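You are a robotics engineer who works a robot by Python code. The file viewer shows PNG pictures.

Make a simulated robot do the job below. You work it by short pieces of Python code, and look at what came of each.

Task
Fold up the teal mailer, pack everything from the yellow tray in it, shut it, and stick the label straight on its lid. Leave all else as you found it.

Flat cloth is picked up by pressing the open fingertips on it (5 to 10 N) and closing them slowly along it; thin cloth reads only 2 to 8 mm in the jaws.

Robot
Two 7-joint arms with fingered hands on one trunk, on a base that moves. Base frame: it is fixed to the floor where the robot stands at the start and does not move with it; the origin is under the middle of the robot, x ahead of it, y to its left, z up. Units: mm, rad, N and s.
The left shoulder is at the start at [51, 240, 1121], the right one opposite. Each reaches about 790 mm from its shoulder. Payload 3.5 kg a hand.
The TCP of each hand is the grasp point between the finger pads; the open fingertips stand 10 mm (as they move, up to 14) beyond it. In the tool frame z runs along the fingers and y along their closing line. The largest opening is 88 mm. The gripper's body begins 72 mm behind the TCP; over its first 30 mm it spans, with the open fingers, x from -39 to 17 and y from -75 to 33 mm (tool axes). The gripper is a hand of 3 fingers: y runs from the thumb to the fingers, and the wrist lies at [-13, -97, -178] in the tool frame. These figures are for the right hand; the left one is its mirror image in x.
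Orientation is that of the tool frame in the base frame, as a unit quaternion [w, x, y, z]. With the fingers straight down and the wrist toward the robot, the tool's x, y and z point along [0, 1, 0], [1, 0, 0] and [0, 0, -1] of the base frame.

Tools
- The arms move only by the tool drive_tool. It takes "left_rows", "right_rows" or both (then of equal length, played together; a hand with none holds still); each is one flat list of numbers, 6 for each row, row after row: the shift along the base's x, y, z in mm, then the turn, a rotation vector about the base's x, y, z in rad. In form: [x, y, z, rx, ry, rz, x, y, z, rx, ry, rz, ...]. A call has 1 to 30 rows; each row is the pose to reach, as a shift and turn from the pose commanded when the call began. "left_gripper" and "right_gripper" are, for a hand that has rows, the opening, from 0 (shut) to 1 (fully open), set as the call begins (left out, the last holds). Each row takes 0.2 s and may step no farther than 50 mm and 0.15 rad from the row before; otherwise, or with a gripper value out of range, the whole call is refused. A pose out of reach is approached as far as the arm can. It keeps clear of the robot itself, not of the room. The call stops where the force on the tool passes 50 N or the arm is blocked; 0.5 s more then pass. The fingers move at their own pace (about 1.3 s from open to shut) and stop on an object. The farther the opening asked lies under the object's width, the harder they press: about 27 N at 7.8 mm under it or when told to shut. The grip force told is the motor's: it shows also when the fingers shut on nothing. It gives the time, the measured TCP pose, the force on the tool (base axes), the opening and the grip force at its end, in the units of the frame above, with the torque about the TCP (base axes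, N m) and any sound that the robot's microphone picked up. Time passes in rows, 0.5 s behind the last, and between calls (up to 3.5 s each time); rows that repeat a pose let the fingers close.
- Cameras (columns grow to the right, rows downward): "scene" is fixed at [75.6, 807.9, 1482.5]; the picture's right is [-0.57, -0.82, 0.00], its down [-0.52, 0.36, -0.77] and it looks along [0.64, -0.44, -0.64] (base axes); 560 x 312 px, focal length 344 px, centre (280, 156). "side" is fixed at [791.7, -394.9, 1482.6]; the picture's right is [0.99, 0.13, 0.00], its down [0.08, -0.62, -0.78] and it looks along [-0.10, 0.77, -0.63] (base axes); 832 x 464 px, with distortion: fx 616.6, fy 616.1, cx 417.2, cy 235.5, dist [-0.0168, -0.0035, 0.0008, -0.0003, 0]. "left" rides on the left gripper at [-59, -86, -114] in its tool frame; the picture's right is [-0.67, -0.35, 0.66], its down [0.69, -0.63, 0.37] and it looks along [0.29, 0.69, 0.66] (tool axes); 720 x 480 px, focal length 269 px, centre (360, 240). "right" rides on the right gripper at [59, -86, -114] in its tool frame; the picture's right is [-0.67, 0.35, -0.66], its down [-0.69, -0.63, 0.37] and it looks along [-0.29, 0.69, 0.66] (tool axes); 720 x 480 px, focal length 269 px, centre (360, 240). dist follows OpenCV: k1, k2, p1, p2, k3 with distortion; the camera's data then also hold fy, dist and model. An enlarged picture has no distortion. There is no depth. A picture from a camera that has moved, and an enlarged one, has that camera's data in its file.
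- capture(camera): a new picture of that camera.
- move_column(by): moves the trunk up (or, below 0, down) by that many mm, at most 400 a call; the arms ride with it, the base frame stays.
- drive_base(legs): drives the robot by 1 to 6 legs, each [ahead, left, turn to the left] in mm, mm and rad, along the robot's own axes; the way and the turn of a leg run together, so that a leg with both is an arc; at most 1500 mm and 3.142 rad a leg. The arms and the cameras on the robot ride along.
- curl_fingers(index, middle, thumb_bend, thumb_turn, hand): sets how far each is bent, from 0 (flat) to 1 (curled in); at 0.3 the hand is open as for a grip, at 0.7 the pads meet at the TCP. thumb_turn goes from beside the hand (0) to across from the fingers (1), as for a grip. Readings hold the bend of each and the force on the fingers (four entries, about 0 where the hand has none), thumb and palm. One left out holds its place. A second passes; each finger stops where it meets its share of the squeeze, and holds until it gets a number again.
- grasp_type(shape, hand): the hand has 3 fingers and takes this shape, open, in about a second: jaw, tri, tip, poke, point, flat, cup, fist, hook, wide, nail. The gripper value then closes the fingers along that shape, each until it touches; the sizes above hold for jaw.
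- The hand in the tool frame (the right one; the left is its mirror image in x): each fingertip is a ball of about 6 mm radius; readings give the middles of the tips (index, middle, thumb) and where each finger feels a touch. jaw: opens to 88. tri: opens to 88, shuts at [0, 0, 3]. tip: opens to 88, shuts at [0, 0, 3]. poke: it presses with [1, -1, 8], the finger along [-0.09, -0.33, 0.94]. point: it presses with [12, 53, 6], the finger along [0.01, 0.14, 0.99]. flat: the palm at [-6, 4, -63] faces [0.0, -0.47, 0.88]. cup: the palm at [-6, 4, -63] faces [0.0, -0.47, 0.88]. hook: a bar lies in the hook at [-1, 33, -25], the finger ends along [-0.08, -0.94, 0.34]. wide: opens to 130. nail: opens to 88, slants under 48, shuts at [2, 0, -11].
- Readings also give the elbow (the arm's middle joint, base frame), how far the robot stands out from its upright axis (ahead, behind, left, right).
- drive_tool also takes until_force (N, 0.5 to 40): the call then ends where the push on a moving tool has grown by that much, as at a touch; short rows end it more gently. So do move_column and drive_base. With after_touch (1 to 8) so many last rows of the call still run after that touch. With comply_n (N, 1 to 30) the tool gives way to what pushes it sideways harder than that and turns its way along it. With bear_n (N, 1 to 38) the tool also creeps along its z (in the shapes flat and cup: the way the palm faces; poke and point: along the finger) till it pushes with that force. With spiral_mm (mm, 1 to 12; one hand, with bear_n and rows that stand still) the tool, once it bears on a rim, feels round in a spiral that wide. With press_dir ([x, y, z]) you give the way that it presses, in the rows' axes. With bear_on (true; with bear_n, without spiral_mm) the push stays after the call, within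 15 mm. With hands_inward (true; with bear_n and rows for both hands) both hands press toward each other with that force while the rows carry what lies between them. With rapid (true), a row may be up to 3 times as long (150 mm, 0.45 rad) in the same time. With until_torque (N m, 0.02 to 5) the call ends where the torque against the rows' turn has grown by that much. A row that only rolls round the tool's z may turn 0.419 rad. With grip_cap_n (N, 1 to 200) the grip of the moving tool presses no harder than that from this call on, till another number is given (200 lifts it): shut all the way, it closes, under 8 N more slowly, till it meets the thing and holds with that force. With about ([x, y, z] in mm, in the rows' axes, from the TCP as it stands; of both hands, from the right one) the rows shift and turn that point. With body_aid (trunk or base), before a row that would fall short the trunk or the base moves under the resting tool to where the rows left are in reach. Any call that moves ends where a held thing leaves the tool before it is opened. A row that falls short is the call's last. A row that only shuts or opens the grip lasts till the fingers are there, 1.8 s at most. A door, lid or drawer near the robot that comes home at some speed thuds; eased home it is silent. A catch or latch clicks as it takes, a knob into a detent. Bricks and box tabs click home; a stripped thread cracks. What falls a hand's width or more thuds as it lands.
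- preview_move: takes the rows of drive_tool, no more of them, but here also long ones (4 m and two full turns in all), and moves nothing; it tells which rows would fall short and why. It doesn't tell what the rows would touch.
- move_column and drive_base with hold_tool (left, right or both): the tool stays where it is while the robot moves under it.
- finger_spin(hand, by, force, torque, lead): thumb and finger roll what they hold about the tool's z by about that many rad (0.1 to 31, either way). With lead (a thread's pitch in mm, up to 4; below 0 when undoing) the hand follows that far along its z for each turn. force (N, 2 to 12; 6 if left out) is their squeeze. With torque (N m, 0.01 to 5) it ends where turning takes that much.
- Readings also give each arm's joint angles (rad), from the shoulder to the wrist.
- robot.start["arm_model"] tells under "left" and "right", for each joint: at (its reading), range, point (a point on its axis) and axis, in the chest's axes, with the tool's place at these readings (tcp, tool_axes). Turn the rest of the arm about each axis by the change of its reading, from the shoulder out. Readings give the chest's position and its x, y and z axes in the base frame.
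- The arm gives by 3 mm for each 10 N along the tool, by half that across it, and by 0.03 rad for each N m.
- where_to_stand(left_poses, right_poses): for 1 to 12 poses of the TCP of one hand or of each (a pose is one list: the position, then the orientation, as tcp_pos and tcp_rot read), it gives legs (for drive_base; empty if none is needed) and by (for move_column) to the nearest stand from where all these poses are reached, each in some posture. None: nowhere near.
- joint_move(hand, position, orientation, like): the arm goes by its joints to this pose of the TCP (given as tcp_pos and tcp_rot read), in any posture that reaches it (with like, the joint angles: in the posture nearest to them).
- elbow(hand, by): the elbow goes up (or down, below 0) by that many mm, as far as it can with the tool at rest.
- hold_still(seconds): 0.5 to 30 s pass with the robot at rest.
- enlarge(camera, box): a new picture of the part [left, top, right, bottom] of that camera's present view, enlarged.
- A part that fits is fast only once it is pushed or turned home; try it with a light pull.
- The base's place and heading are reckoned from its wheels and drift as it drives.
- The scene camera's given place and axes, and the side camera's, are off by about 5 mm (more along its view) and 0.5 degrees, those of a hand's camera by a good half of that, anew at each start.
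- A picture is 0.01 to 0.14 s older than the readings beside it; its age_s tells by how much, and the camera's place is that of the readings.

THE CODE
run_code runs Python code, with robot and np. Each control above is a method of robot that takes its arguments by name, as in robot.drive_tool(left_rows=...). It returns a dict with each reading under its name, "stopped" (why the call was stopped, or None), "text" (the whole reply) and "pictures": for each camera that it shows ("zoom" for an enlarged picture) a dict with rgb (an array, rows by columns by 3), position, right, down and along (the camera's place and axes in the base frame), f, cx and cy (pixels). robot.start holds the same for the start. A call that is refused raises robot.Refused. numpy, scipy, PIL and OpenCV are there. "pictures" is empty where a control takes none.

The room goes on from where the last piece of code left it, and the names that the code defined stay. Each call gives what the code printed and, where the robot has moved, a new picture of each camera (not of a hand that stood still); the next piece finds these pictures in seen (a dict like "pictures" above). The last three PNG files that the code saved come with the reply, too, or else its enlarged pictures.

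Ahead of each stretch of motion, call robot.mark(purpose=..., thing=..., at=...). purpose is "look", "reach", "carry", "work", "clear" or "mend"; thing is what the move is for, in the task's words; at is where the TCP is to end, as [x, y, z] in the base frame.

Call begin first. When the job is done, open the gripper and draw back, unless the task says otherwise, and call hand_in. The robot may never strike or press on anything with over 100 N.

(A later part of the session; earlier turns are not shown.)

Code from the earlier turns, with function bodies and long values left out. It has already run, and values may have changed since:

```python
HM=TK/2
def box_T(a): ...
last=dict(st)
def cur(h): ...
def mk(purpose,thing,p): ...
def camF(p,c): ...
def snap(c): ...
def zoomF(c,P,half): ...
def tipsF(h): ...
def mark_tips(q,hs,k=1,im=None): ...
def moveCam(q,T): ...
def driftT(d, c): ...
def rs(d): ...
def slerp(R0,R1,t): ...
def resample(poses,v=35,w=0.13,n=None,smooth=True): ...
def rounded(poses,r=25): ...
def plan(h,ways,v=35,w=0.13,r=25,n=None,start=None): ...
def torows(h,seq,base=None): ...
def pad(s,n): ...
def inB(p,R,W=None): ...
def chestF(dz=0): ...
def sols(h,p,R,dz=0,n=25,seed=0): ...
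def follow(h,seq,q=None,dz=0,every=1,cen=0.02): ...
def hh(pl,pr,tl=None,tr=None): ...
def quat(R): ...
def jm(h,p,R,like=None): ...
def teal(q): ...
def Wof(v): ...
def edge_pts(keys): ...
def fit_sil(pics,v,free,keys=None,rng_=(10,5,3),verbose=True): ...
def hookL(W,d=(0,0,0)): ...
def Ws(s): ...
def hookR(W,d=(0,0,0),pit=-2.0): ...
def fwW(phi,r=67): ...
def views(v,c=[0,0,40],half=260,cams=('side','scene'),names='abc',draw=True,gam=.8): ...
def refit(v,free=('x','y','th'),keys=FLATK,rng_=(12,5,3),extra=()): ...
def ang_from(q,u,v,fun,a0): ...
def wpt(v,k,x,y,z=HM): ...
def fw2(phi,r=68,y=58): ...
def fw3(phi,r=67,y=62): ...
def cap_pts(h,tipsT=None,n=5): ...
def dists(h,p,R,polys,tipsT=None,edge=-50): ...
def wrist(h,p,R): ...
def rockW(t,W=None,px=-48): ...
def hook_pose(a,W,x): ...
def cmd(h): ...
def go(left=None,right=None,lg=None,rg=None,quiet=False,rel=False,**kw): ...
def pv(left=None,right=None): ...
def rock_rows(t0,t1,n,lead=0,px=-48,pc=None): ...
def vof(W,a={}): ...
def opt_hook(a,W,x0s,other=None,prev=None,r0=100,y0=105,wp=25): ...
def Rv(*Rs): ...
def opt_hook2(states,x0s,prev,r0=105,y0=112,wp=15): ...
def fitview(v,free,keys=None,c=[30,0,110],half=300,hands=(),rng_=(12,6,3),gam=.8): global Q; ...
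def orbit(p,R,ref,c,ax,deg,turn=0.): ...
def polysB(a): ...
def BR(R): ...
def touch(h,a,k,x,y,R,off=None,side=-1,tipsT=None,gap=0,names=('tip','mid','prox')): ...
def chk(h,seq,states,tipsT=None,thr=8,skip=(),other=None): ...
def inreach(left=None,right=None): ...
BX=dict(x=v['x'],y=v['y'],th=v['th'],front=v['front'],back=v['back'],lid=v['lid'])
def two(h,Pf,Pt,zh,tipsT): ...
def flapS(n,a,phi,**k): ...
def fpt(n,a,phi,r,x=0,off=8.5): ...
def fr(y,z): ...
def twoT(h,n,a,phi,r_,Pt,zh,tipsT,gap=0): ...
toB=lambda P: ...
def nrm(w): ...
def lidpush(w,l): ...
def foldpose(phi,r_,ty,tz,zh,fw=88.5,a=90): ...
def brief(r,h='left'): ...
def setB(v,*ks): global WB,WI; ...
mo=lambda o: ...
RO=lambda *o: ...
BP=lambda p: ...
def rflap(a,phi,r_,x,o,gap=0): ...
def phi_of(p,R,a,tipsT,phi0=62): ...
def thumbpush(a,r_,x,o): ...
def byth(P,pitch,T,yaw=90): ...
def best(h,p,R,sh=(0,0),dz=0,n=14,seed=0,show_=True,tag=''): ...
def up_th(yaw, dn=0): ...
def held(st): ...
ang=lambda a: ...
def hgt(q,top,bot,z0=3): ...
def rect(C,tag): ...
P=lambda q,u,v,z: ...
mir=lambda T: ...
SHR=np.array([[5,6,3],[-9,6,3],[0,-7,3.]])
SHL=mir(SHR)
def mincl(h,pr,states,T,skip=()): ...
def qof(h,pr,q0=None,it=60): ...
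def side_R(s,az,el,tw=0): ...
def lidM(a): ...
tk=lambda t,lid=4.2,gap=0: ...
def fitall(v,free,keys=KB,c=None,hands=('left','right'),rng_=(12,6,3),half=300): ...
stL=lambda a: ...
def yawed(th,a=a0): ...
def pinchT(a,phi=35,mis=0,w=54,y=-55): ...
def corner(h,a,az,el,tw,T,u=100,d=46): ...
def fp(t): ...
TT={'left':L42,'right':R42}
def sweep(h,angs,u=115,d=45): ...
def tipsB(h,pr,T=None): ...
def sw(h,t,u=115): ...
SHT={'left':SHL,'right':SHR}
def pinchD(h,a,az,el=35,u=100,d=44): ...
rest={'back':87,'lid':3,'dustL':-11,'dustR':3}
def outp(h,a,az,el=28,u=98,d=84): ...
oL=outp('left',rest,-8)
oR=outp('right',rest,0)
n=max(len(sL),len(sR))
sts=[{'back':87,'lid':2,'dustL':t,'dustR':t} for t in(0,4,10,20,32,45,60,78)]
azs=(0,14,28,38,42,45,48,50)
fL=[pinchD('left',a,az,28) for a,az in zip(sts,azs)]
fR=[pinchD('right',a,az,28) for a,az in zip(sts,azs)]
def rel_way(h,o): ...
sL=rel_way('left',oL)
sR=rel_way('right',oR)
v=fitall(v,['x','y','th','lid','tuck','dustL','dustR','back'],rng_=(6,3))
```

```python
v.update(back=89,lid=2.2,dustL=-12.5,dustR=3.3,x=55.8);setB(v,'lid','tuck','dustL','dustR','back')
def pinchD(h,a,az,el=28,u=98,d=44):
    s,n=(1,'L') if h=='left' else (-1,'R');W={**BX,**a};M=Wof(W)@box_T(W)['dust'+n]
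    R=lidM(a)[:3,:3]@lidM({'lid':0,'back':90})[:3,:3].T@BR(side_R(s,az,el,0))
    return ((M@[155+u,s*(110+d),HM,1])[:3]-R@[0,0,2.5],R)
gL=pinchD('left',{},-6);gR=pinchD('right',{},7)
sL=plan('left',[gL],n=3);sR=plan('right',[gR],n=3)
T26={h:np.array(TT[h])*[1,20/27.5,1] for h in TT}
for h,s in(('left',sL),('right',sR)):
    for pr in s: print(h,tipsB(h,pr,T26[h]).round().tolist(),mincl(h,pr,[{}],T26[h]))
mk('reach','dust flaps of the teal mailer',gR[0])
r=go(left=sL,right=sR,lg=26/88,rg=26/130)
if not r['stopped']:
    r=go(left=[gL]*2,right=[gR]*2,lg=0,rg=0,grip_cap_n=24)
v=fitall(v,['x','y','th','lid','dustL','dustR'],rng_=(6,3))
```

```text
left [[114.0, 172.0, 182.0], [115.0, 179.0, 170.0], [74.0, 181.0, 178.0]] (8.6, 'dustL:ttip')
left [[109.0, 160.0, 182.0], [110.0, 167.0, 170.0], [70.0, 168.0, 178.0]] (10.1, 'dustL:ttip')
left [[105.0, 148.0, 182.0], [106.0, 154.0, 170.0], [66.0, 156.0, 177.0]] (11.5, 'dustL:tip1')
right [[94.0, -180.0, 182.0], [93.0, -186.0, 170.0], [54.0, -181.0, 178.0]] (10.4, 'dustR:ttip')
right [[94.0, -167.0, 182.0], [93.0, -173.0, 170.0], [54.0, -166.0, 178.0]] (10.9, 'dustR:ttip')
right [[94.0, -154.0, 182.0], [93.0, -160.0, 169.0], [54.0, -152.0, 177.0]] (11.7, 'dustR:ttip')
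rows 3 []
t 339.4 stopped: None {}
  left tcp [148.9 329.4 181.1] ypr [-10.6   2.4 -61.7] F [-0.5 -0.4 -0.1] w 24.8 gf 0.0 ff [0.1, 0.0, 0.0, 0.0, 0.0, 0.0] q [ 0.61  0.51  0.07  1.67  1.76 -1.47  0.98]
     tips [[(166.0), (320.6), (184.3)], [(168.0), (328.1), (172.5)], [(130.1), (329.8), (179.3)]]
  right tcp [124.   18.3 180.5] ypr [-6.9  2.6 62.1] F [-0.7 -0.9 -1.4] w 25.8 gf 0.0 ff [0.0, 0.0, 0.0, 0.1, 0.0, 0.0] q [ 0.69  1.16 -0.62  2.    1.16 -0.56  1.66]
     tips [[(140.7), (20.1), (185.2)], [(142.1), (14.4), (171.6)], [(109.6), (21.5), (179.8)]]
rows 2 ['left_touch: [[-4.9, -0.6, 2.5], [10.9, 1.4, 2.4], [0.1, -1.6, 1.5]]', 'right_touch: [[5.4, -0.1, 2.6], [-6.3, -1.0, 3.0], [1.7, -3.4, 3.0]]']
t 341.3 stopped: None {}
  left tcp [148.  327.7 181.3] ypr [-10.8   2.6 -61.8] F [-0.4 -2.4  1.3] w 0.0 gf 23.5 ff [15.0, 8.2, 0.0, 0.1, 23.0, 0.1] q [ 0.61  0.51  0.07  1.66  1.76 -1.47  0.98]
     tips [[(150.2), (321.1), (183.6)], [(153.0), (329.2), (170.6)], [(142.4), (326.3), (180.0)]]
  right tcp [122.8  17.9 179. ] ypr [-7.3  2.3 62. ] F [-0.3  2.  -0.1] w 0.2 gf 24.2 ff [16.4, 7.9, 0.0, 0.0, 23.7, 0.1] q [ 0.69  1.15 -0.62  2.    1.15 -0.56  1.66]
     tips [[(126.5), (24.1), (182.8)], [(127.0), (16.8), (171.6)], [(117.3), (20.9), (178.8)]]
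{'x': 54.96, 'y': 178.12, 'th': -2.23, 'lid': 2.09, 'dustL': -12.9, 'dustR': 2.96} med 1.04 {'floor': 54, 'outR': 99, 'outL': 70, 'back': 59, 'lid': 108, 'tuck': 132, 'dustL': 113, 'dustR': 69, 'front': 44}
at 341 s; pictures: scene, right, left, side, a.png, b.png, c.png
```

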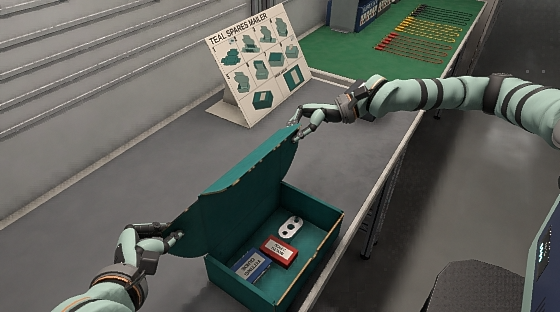

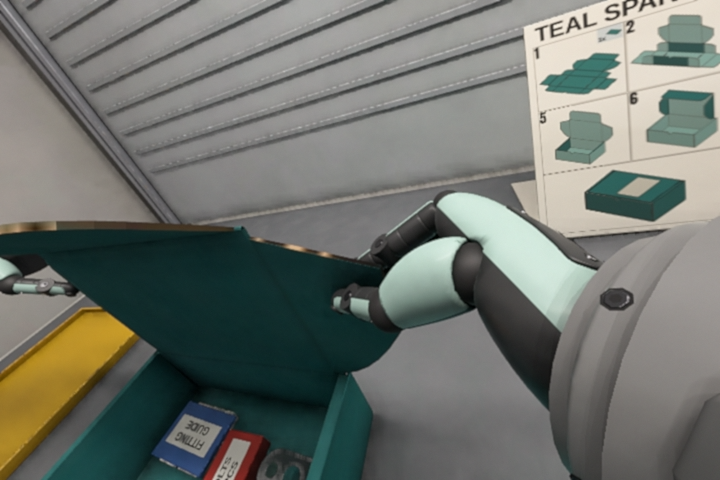

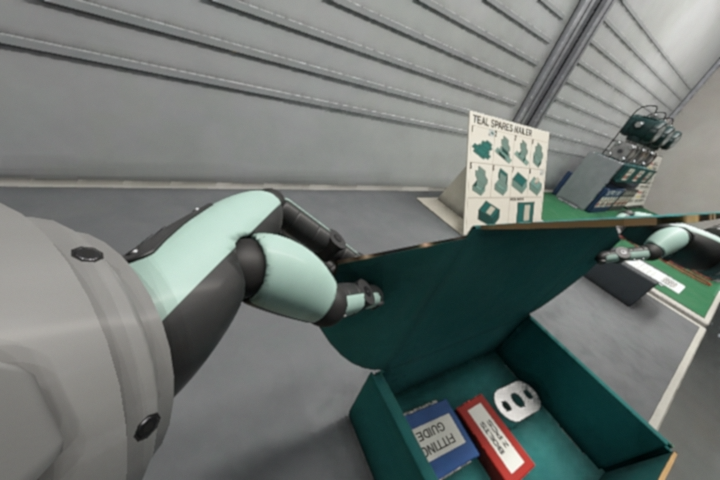

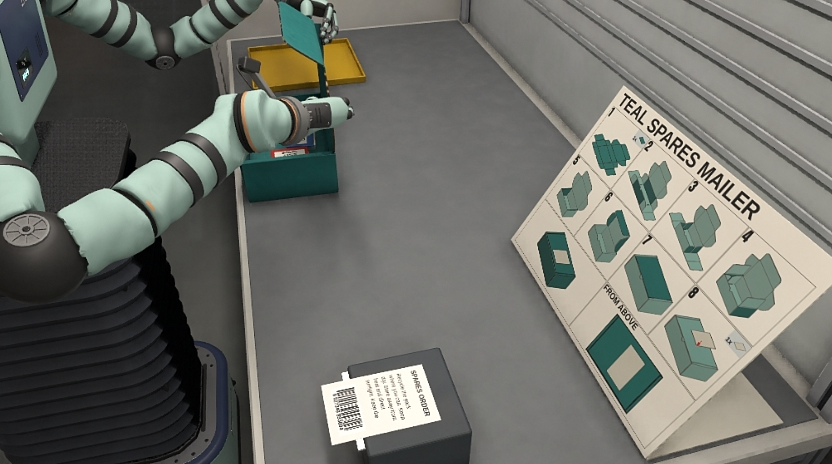

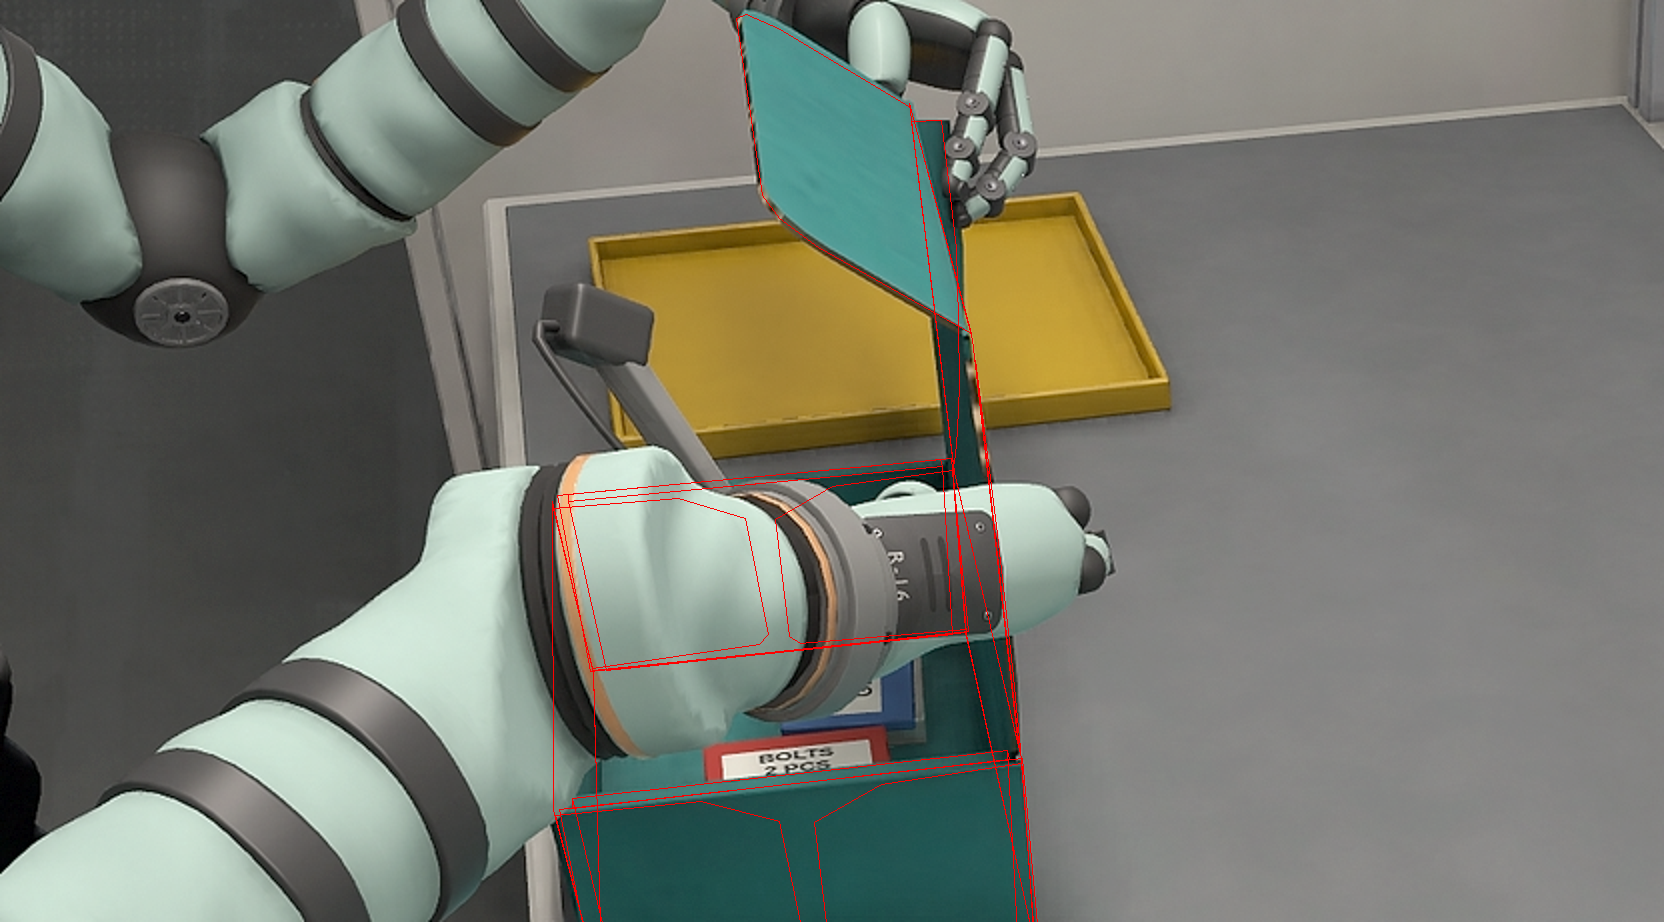

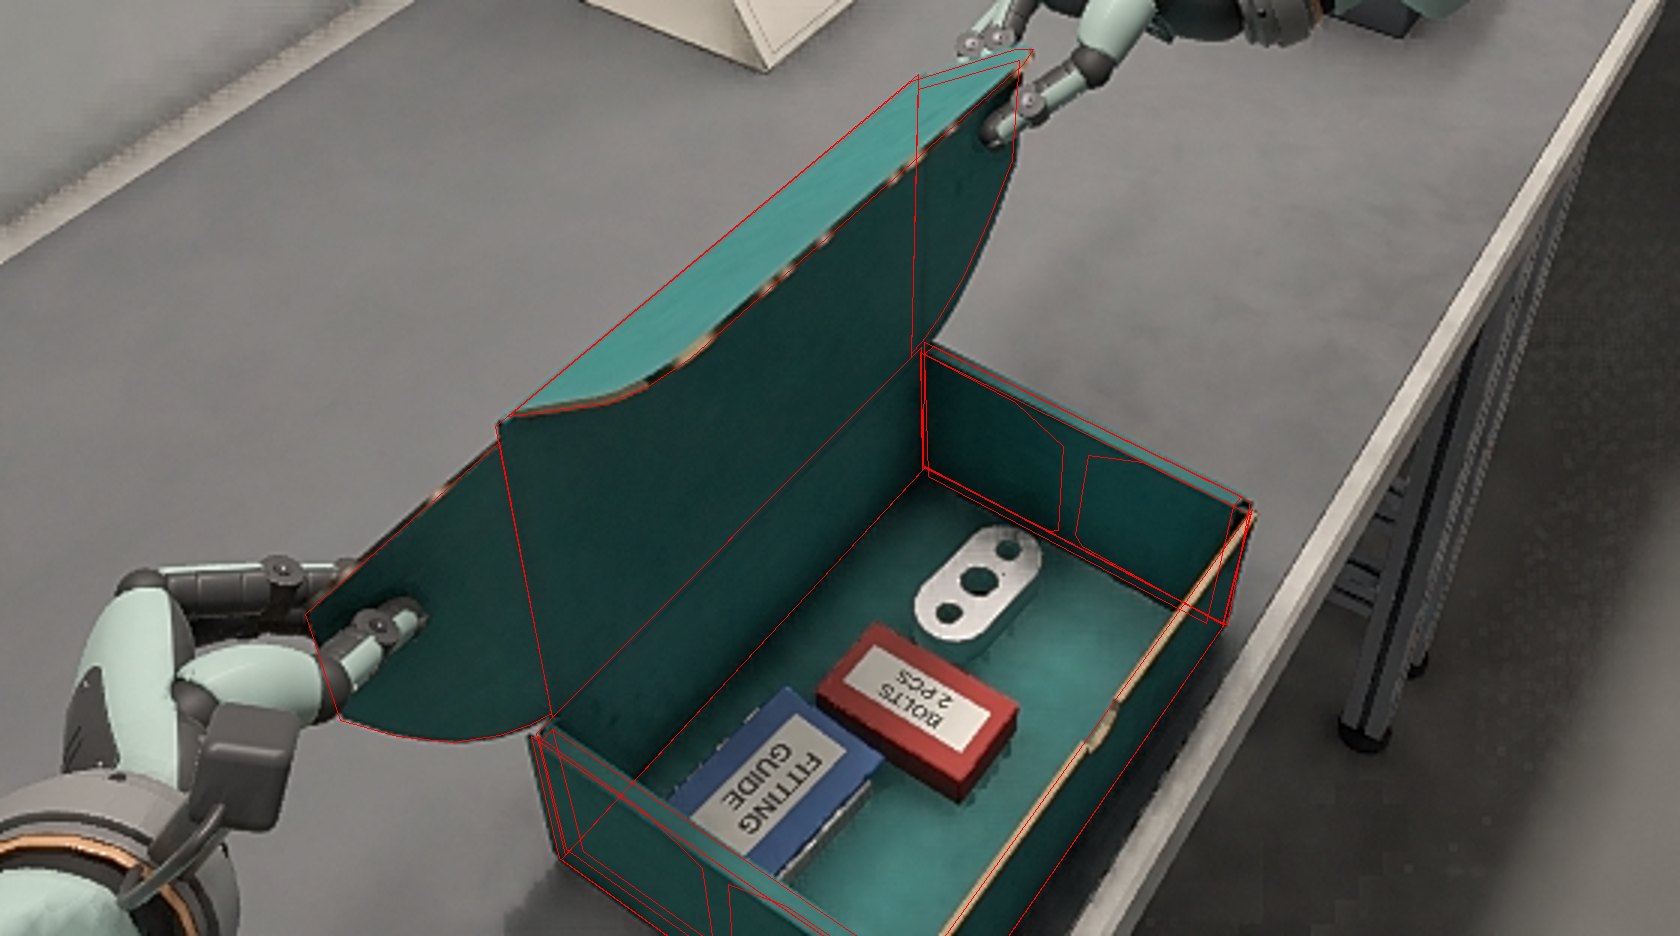

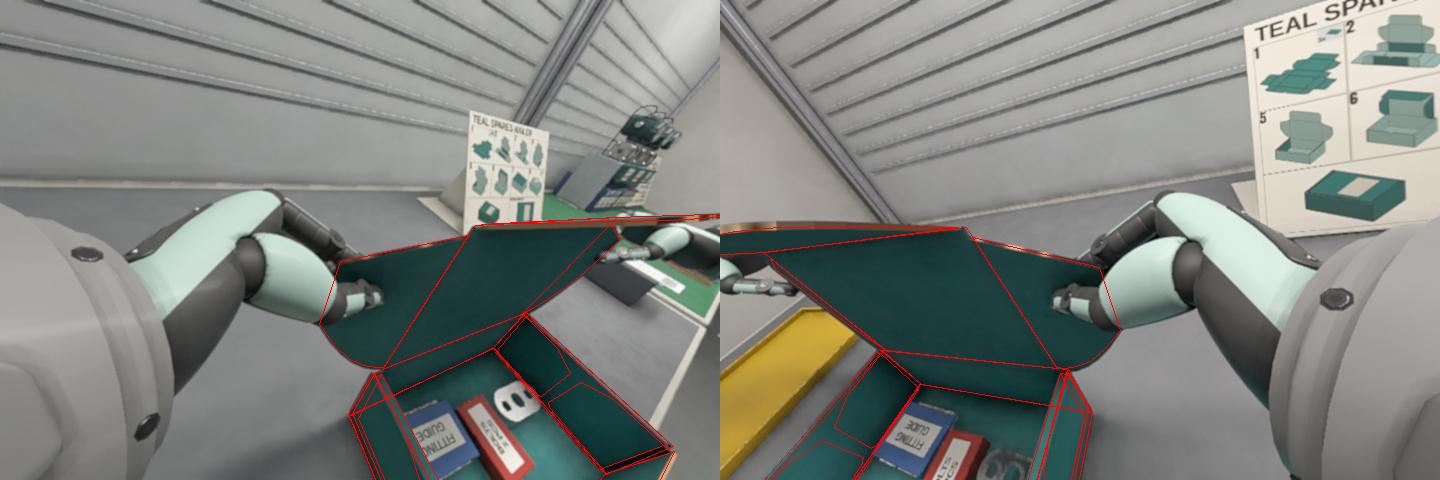

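```python
tL=(-10,-5,1,8,15,22);aL=(2,10,18,26,33,39);tR=(4,6,9,12,16,22);aR=(12,18,24,29,34,39)
sL=[pinchD('left',{'dustL':t},az) for t,az in zip(tL,aL)];sR=[pinchD('right',{'dustR':t},az) for t,az in zip(tR,aR)]
if inreach(sL,sR):
    mk('work','dust flaps of the teal mailer',sR[-1][0])
    r=go(left=sL,right=sR)
    print(last['left_ft_torque'],last['right_ft_torque'])
    v=fitall({**v,'dustL':15,'dustR':15,'lid':4},['x','y','th','lid','dustL','dustR'],rng_=(20,12,6,3))
```

```text
preview 6 ['every row is in reach']
rows 6 ['left_touch: [[-3.7, -0.2, 2.8], [8.4, 1.9, 3.4], [1.7, -2.3, 2.9]]', 'right_touch: [[5.0, -0.8, 1.9], [-10.3, 0.9, 3.3], [-0.6, -3.2, 2.4]]']
t 343.2 stopped: None {}
  left tcp [119.3 329.6 180.4] ypr [ 35.2   1.7 -62.8] F [-0.2  0.5  4.1] w 0.0 gf 24.1 ff [17.0, 8.4, 0.0, 0.0, 25.3, 0.0] q [ 0.36  0.22 -0.03  2.25  0.65 -1.5   1.79]
     tips [[(125.5), (326.6), (182.8)], [(122.9), (332.8), (171.1)], [(115.6), (326.3), (177.9)]]
  right tcp [107.7  23.5 177.9] ypr [-39.1   2.2  62.6] F [-1.9 -0.9  1.1] w 0.2 gf 24.0 ff [19.2, 6.6, 0.0, 0.0, 27.0, 0.0] q [ 0.51  0.74 -0.45  2.29  0.54 -1.46  2.5 ]
     tips [[(113.0), (26.7), (180.8)], [(110.8), (18.5), (169.2)], [(104.1), (30.0), (175.9)]]
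[-0.06, 0.04, -0.09] [-0.05, 0.12, 0.17]
{'x': 56.29, 'y': 178.22, 'th': -2.52, 'lid': 2.84, 'dustL': 25.48, 'dustR': 24.84} med 1.11 {'floor': 47, 'outR': 70, 'outL': 29, 'back': 59, 'lid': 106, 'tuck': 145, 'dustL': 47, 'dustR': 60, 'front': 56}
at 343 s; pictures: scene, right, left, side, a.png, b.png, c.png
```

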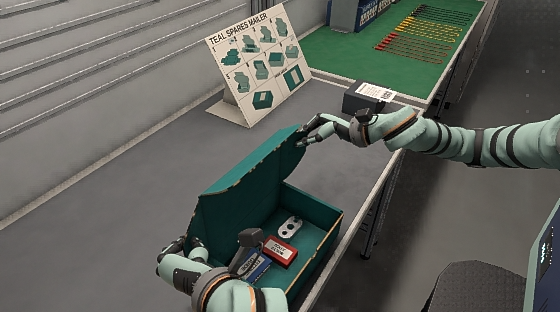

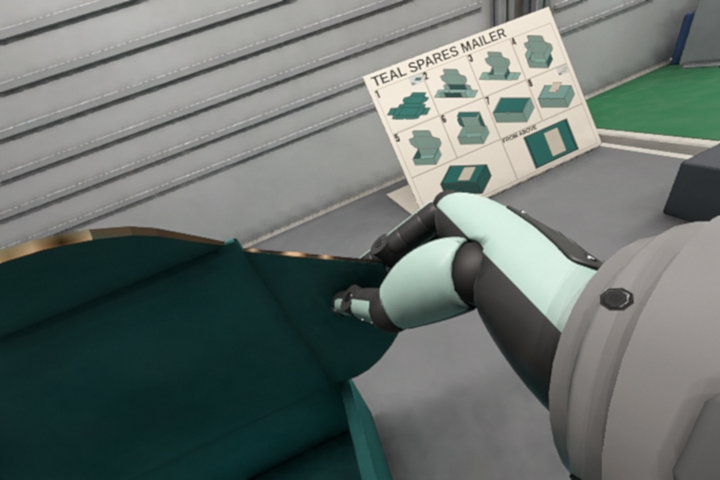

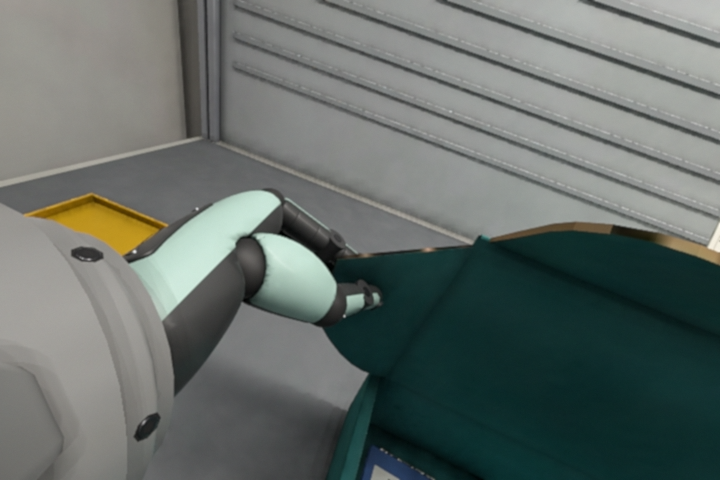

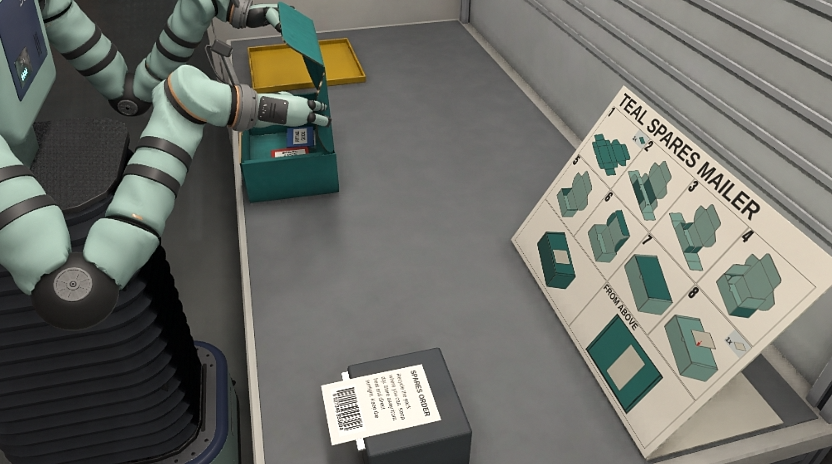

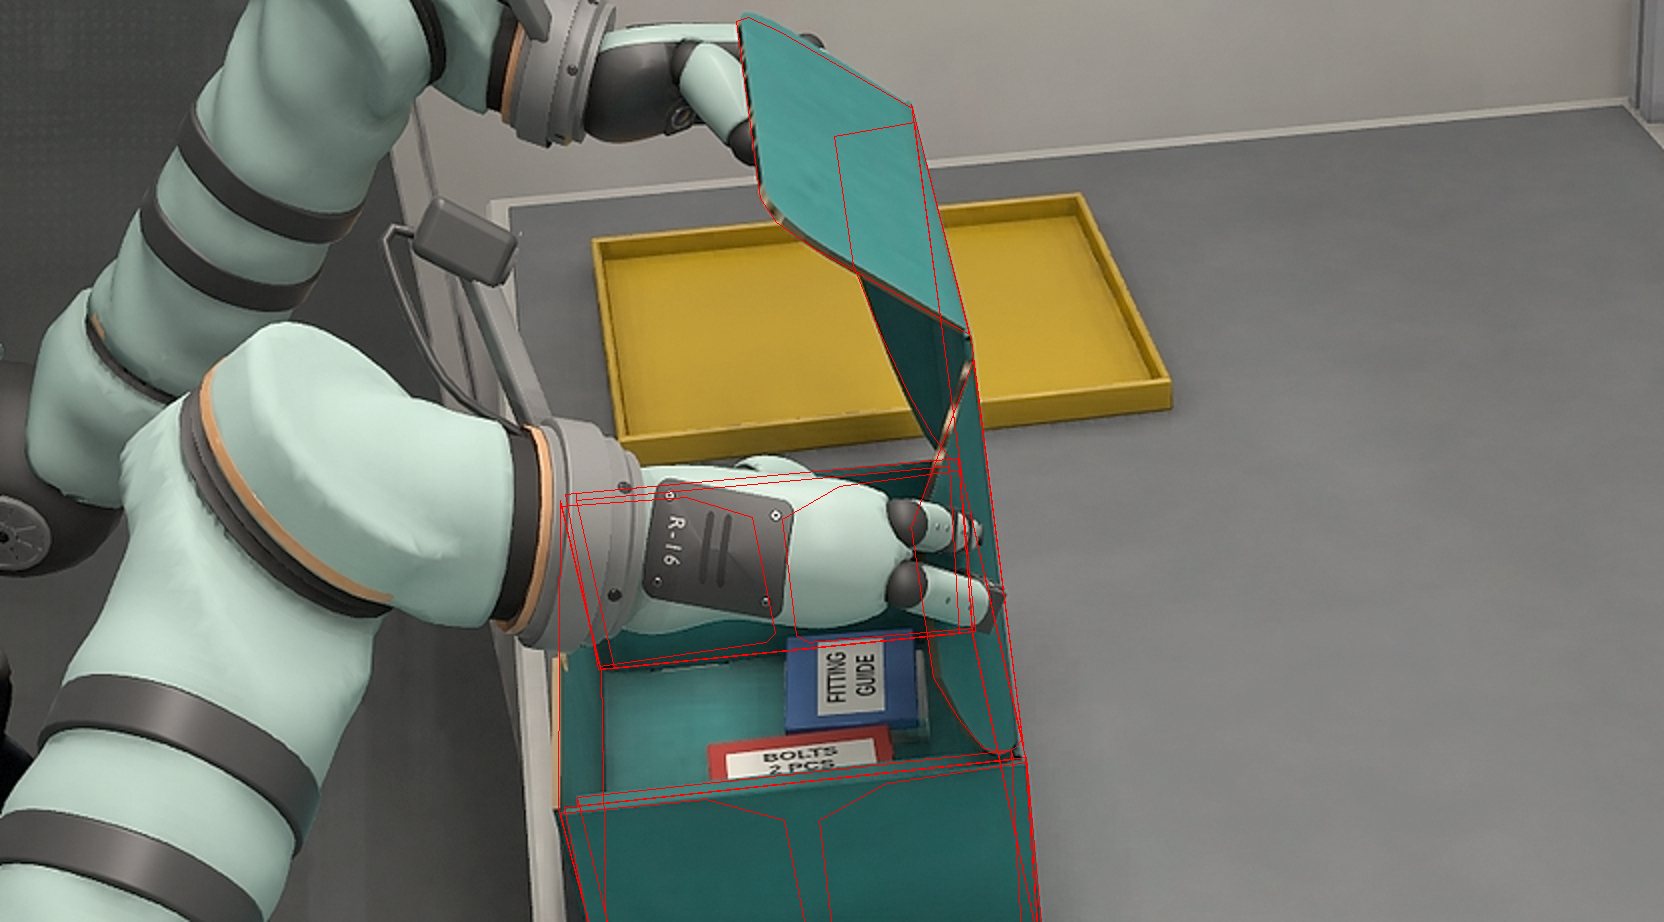

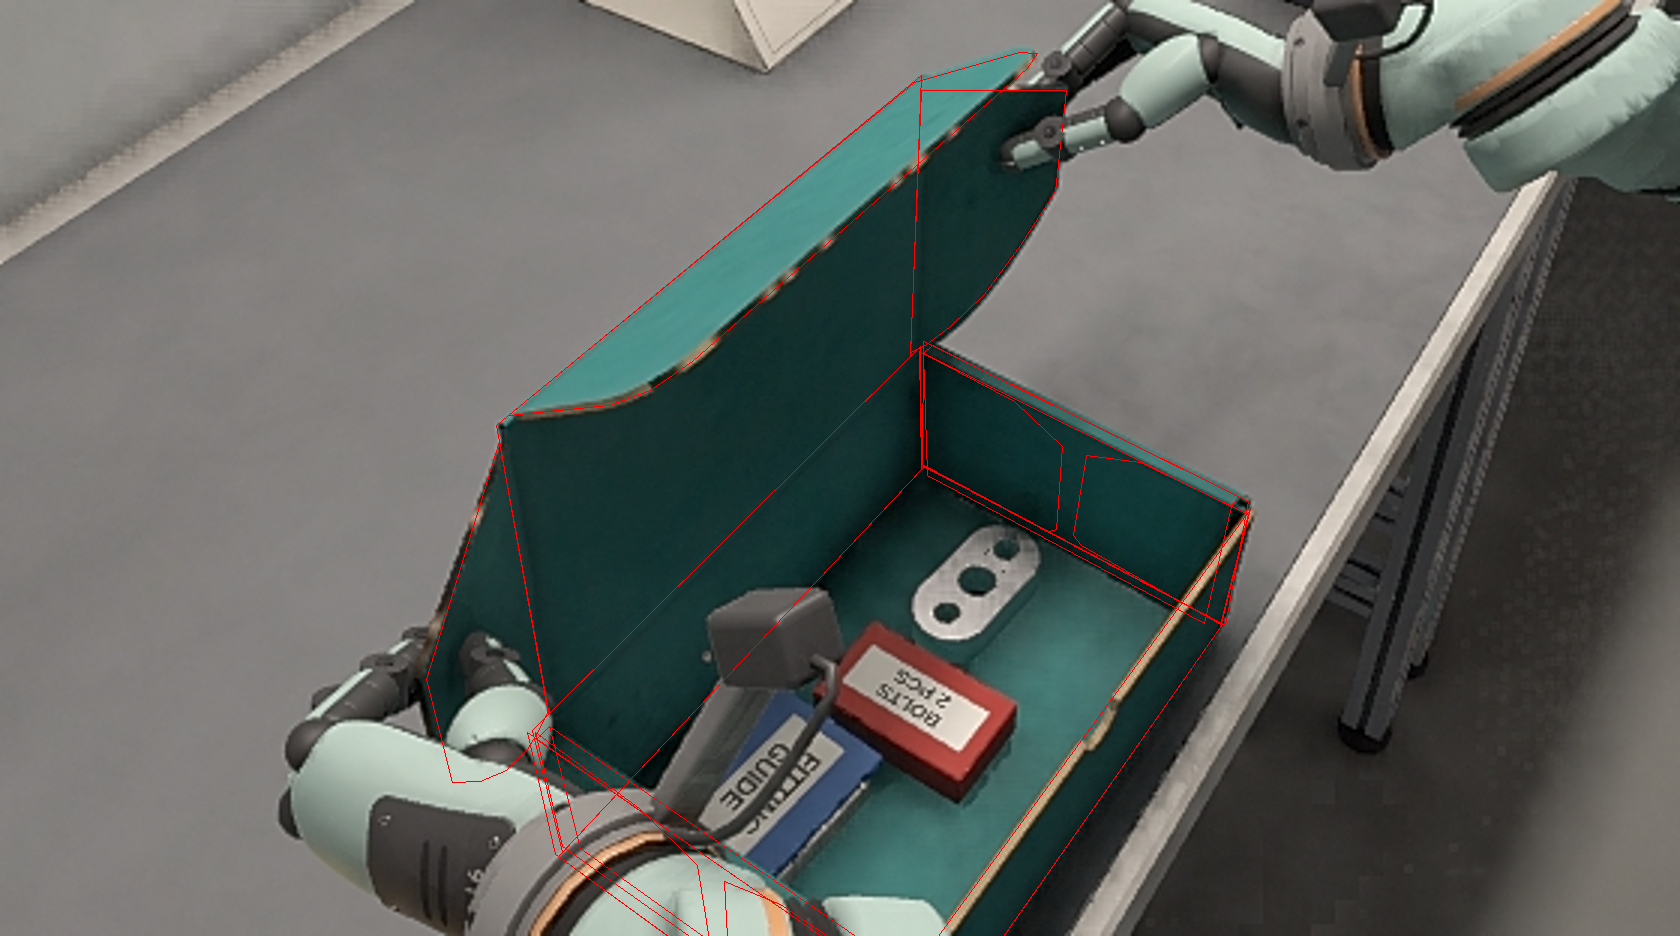

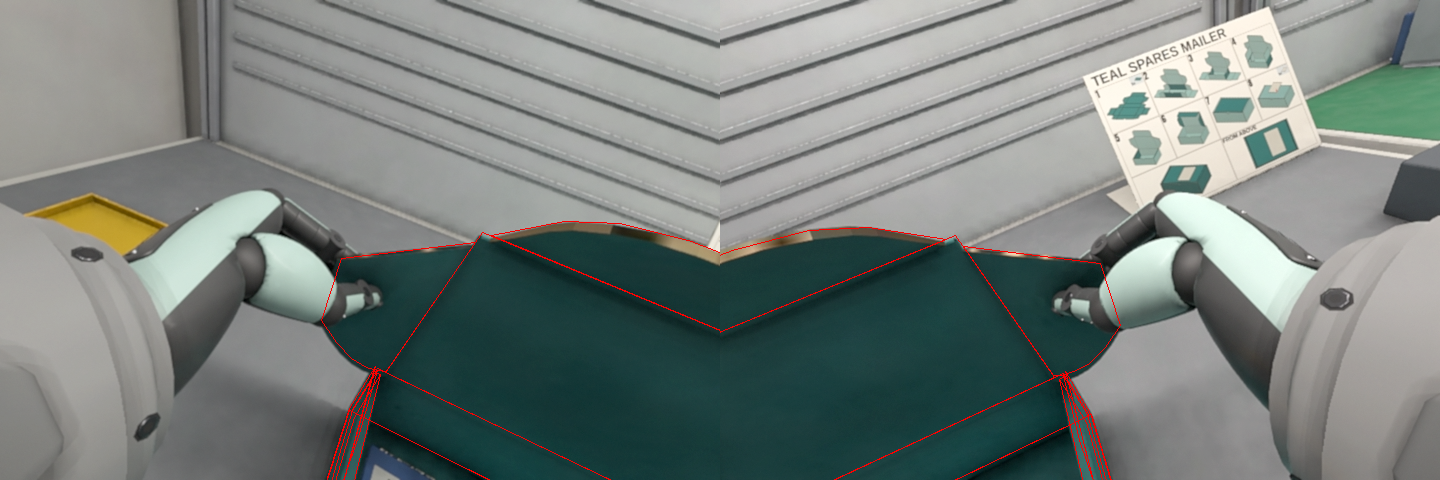

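```python
print([j['range'] for j in robot.start['arm_model']['right']['joints']] if 'joints' in robot.start['arm_model']['right'] else robot.start['arm_model']['right'].keys())
ts=(30,39,48,57,66,74,80);azs=(41,42,43,44,44,44,44)
sL=[pinchD('left',{'dustL':t},az,d=44-0.02*(t-22)) for t,az in zip(ts,azs)];sR=[pinchD('right',{'dustR':t},az,d=44-0.02*(t-22)) for t,az in zip(ts,azs)]
sts=[{'dustL':t,'dustR':t} for t in ts]
chk('left',sL,sts,SHL,15,other=sR[-1]);follow('left',sL,every=3);follow('right',sR,every=3)
print(inreach(sL,sR))
```

```text
dict_keys(['at', 'range', 'point', 'axis', 'slides', 'tcp', 'tool_axes'])
0 [114. 326. 178.] [ 37.    2.  -62.8] {'dustL:tip1': -2.4, 'dustL:ttip': -1.8, 'dustL:tip0': -1.2, 'dustL:mid0': 4.3, 'dustL:thumb': 5.3} 
1 [109. 322. 178.] [ 38.1   2.  -62.8] {'dustL:tip1': -1.8, 'dustL:ttip': -1.6, 'dustL:tip0': -1.5, 'dustL:thumb': 3.8, 'dustL:mid0': 5.6} 
2 [104. 317. 178.] [ 39.1   1.9 -62.8] {'dustL:tip0': -1.9, 'dustL:ttip': -1.6, 'dustL:tip1': -1.3, 'dustL:thumb': 2.1, 'dustL:mid0': 6.6} 
3 [ 99. 312. 178.] [ 40.1   1.9 -62.8] {'dustL:tip0': -2.4, 'dustL:ttip': -1.7, 'dustL:tip1': -0.9, 'dustL:thumb': 0.1, 'dustL:mid0': 7.3} 
4 [ 96. 306. 178.] [ 40.1   1.9 -62.8] {'dustL:tip0': -3.1, 'dustL:thumb': -3.0, 'dustL:ttip': -1.9, 'dustL:tip1': -0.6, 'dustL:mid0': 7.8} 
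5 [ 94. 300. 178.] [ 40.1   1.9 -62.8] {'dustL:thumb': -6.3, 'dustL:tip0': -3.8, 'dustL:ttip': -3.8, 'dustL:tip1': -0.5, 'dustL:mid0': 7.8} 
6 [ 93. 296. 178.] [ 40.1   1.9 -62.8] {'dustL:thumb': -8.9, 'dustL:ttip': -5.5, 'dustL:tip0': -4.4, 'dustL:tip1': -0.5, 'dustL:mid0': 7.7} 
   0 [ 0.34  0.19 -0.05  2.26  0.58 -1.5   1.82] m 0.25 err 0 elb [-255.  458.   42.]
   3 [ 0.31  0.13 -0.11  2.32  0.45 -1.55  1.88] m 0.19 err 0 elb [-266.  439.   36.]
   6 [ 0.31  0.1  -0.17  2.33  0.4  -1.57  1.91] m 0.18 err 0 elb [-268.  429.   35.]
   0 [ 0.36  0.21 -0.18  2.29  0.44 -1.55  1.99] m 0.23 err 0 elb [-260. -118.   42.]
   3 [ 0.32  0.06 -0.22  2.33  0.3  -1.59  1.95] m 0.19 err 0 elb [-275.  -75.   33.]
   6 [ 0.31  0.03 -0.27  2.33  0.24 -1.61  1.97] m 0.18 err 0 elb [-277.  -65.   32.]
preview 7 ['every row is in reach']
True
at 343 s; pictures: scene, side
```

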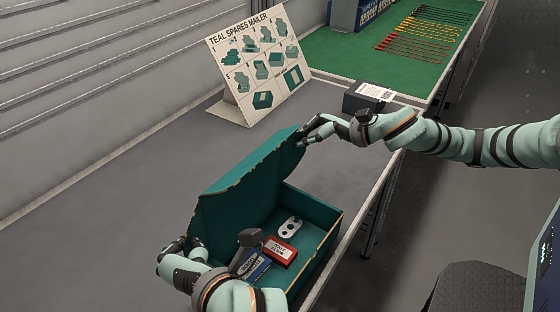

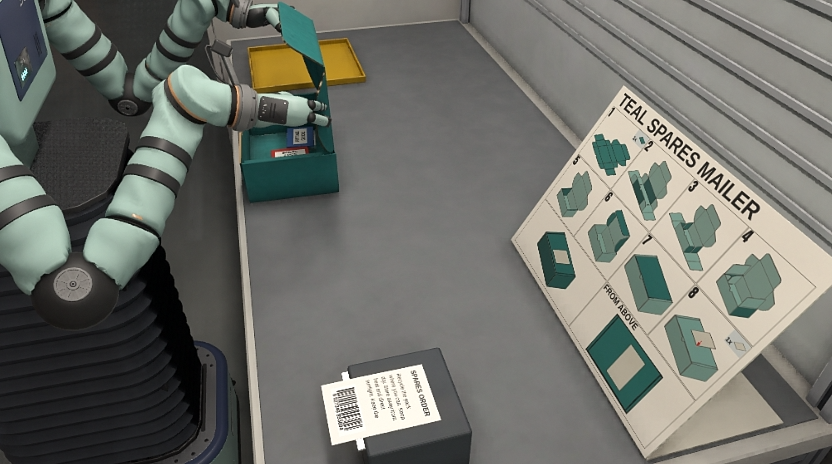

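```python
ts=(30,39,48,57,65,72);azs=(42,45,47,49,51,52)
sL=[pinchD('left',{'dustL':t},az,d=44-0.02*(t-22))for t,az in zip(ts,azs)];sR=[pinchD('right',{'dustR':t},az,d=44-0.02*(t-22)) for t,az in zip(ts,azs)]
sL=[(p+[0,0,1],R) for p,R in sL]
print(robot.start['arm_model']['right']['range'],hh(sL[-1],sR[-1],SHL,SHR))
if inreach(sL,sR):
    mk('work','dust flaps of the teal mailer',sR[-1][0])
    r=go(left=sL,right=sR,grip_cap_n=14)
    print(last['left_ft_torque'],last['right_ft_torque'])
    v=fitall({**v,'dustL':68,'dustR':68,'lid':4},['x','y','th','lid','dustL','dustR'],rng_=(20,12,6,3))
```

```text
[[-1.15192, 2.96706], [-0.40143, 2.56563], [-2.56563, 2.56563], [0.03491, 2.51327], [-2.86234, 2.86234], [-2.86234, 2.86234], [-3.00197, 3.00197]] (152, 'cam', 'cam')
preview 6 ['every row is in reach']
rows 6 ['left_touch: [[-6.7, 2.0, 4.9], [9.0, -1.0, 2.2], [-2.8, -3.0, 1.6]]', 'right_touch: [[6.8, 1.1, 5.3], [-9.3, -1.3, 4.4], [1.4, -3.1, 2.2]]']
t 344.8 stopped: None {}
  left tcp [ 94.5 304.6 178. ] ypr [ 48.8   1.6 -63.1] F [-2.2  7.2  1.4] w 0.0 gf 14.4 ff [17.0, 2.8, 0.1, 0.0, 14.1, 0.0] q [ 0.34  0.18 -0.29  2.35  0.26 -1.69  2.18]
     tips [[(102.9), (303.9), (182.6)], [(94.6), (308.5), (168.4)], [(93.3), (296.2), (178.2)]]
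  right tcp [ 85.9  49.5 177.7] ypr [-52.9   1.7  62.6] F [ 0.2 -7.1 -0.3] w 0.2 gf 14.1 ff [19.2, 3.2, 0.0, 0.0, 15.6, 0.0] q [ 0.46  0.35 -0.49  2.34  0.29 -1.88  2.56]
     tips [[(94.2), (50.1), (182.2)], [(85.9), (45.7), (167.7)], [(85.3), (56.6), (178.7)]]
[-0.02, 0.0, 0.17] [0.04, -0.05, -0.18]
{'x': 56.61, 'y': 176.73, 'th': -2.22, 'lid': 1.1, 'dustL': 73.06, 'dustR': 74.26} med 1.07 {'floor': 17, 'outR': 61, 'outL': 5, 'back': 21, 'lid': 107, 'tuck': 149, 'dustL': 33, 'dustR': 73, 'front': 51}
at 345 s; pictures: scene, right, left, side, a.png, b.png, c.png
```

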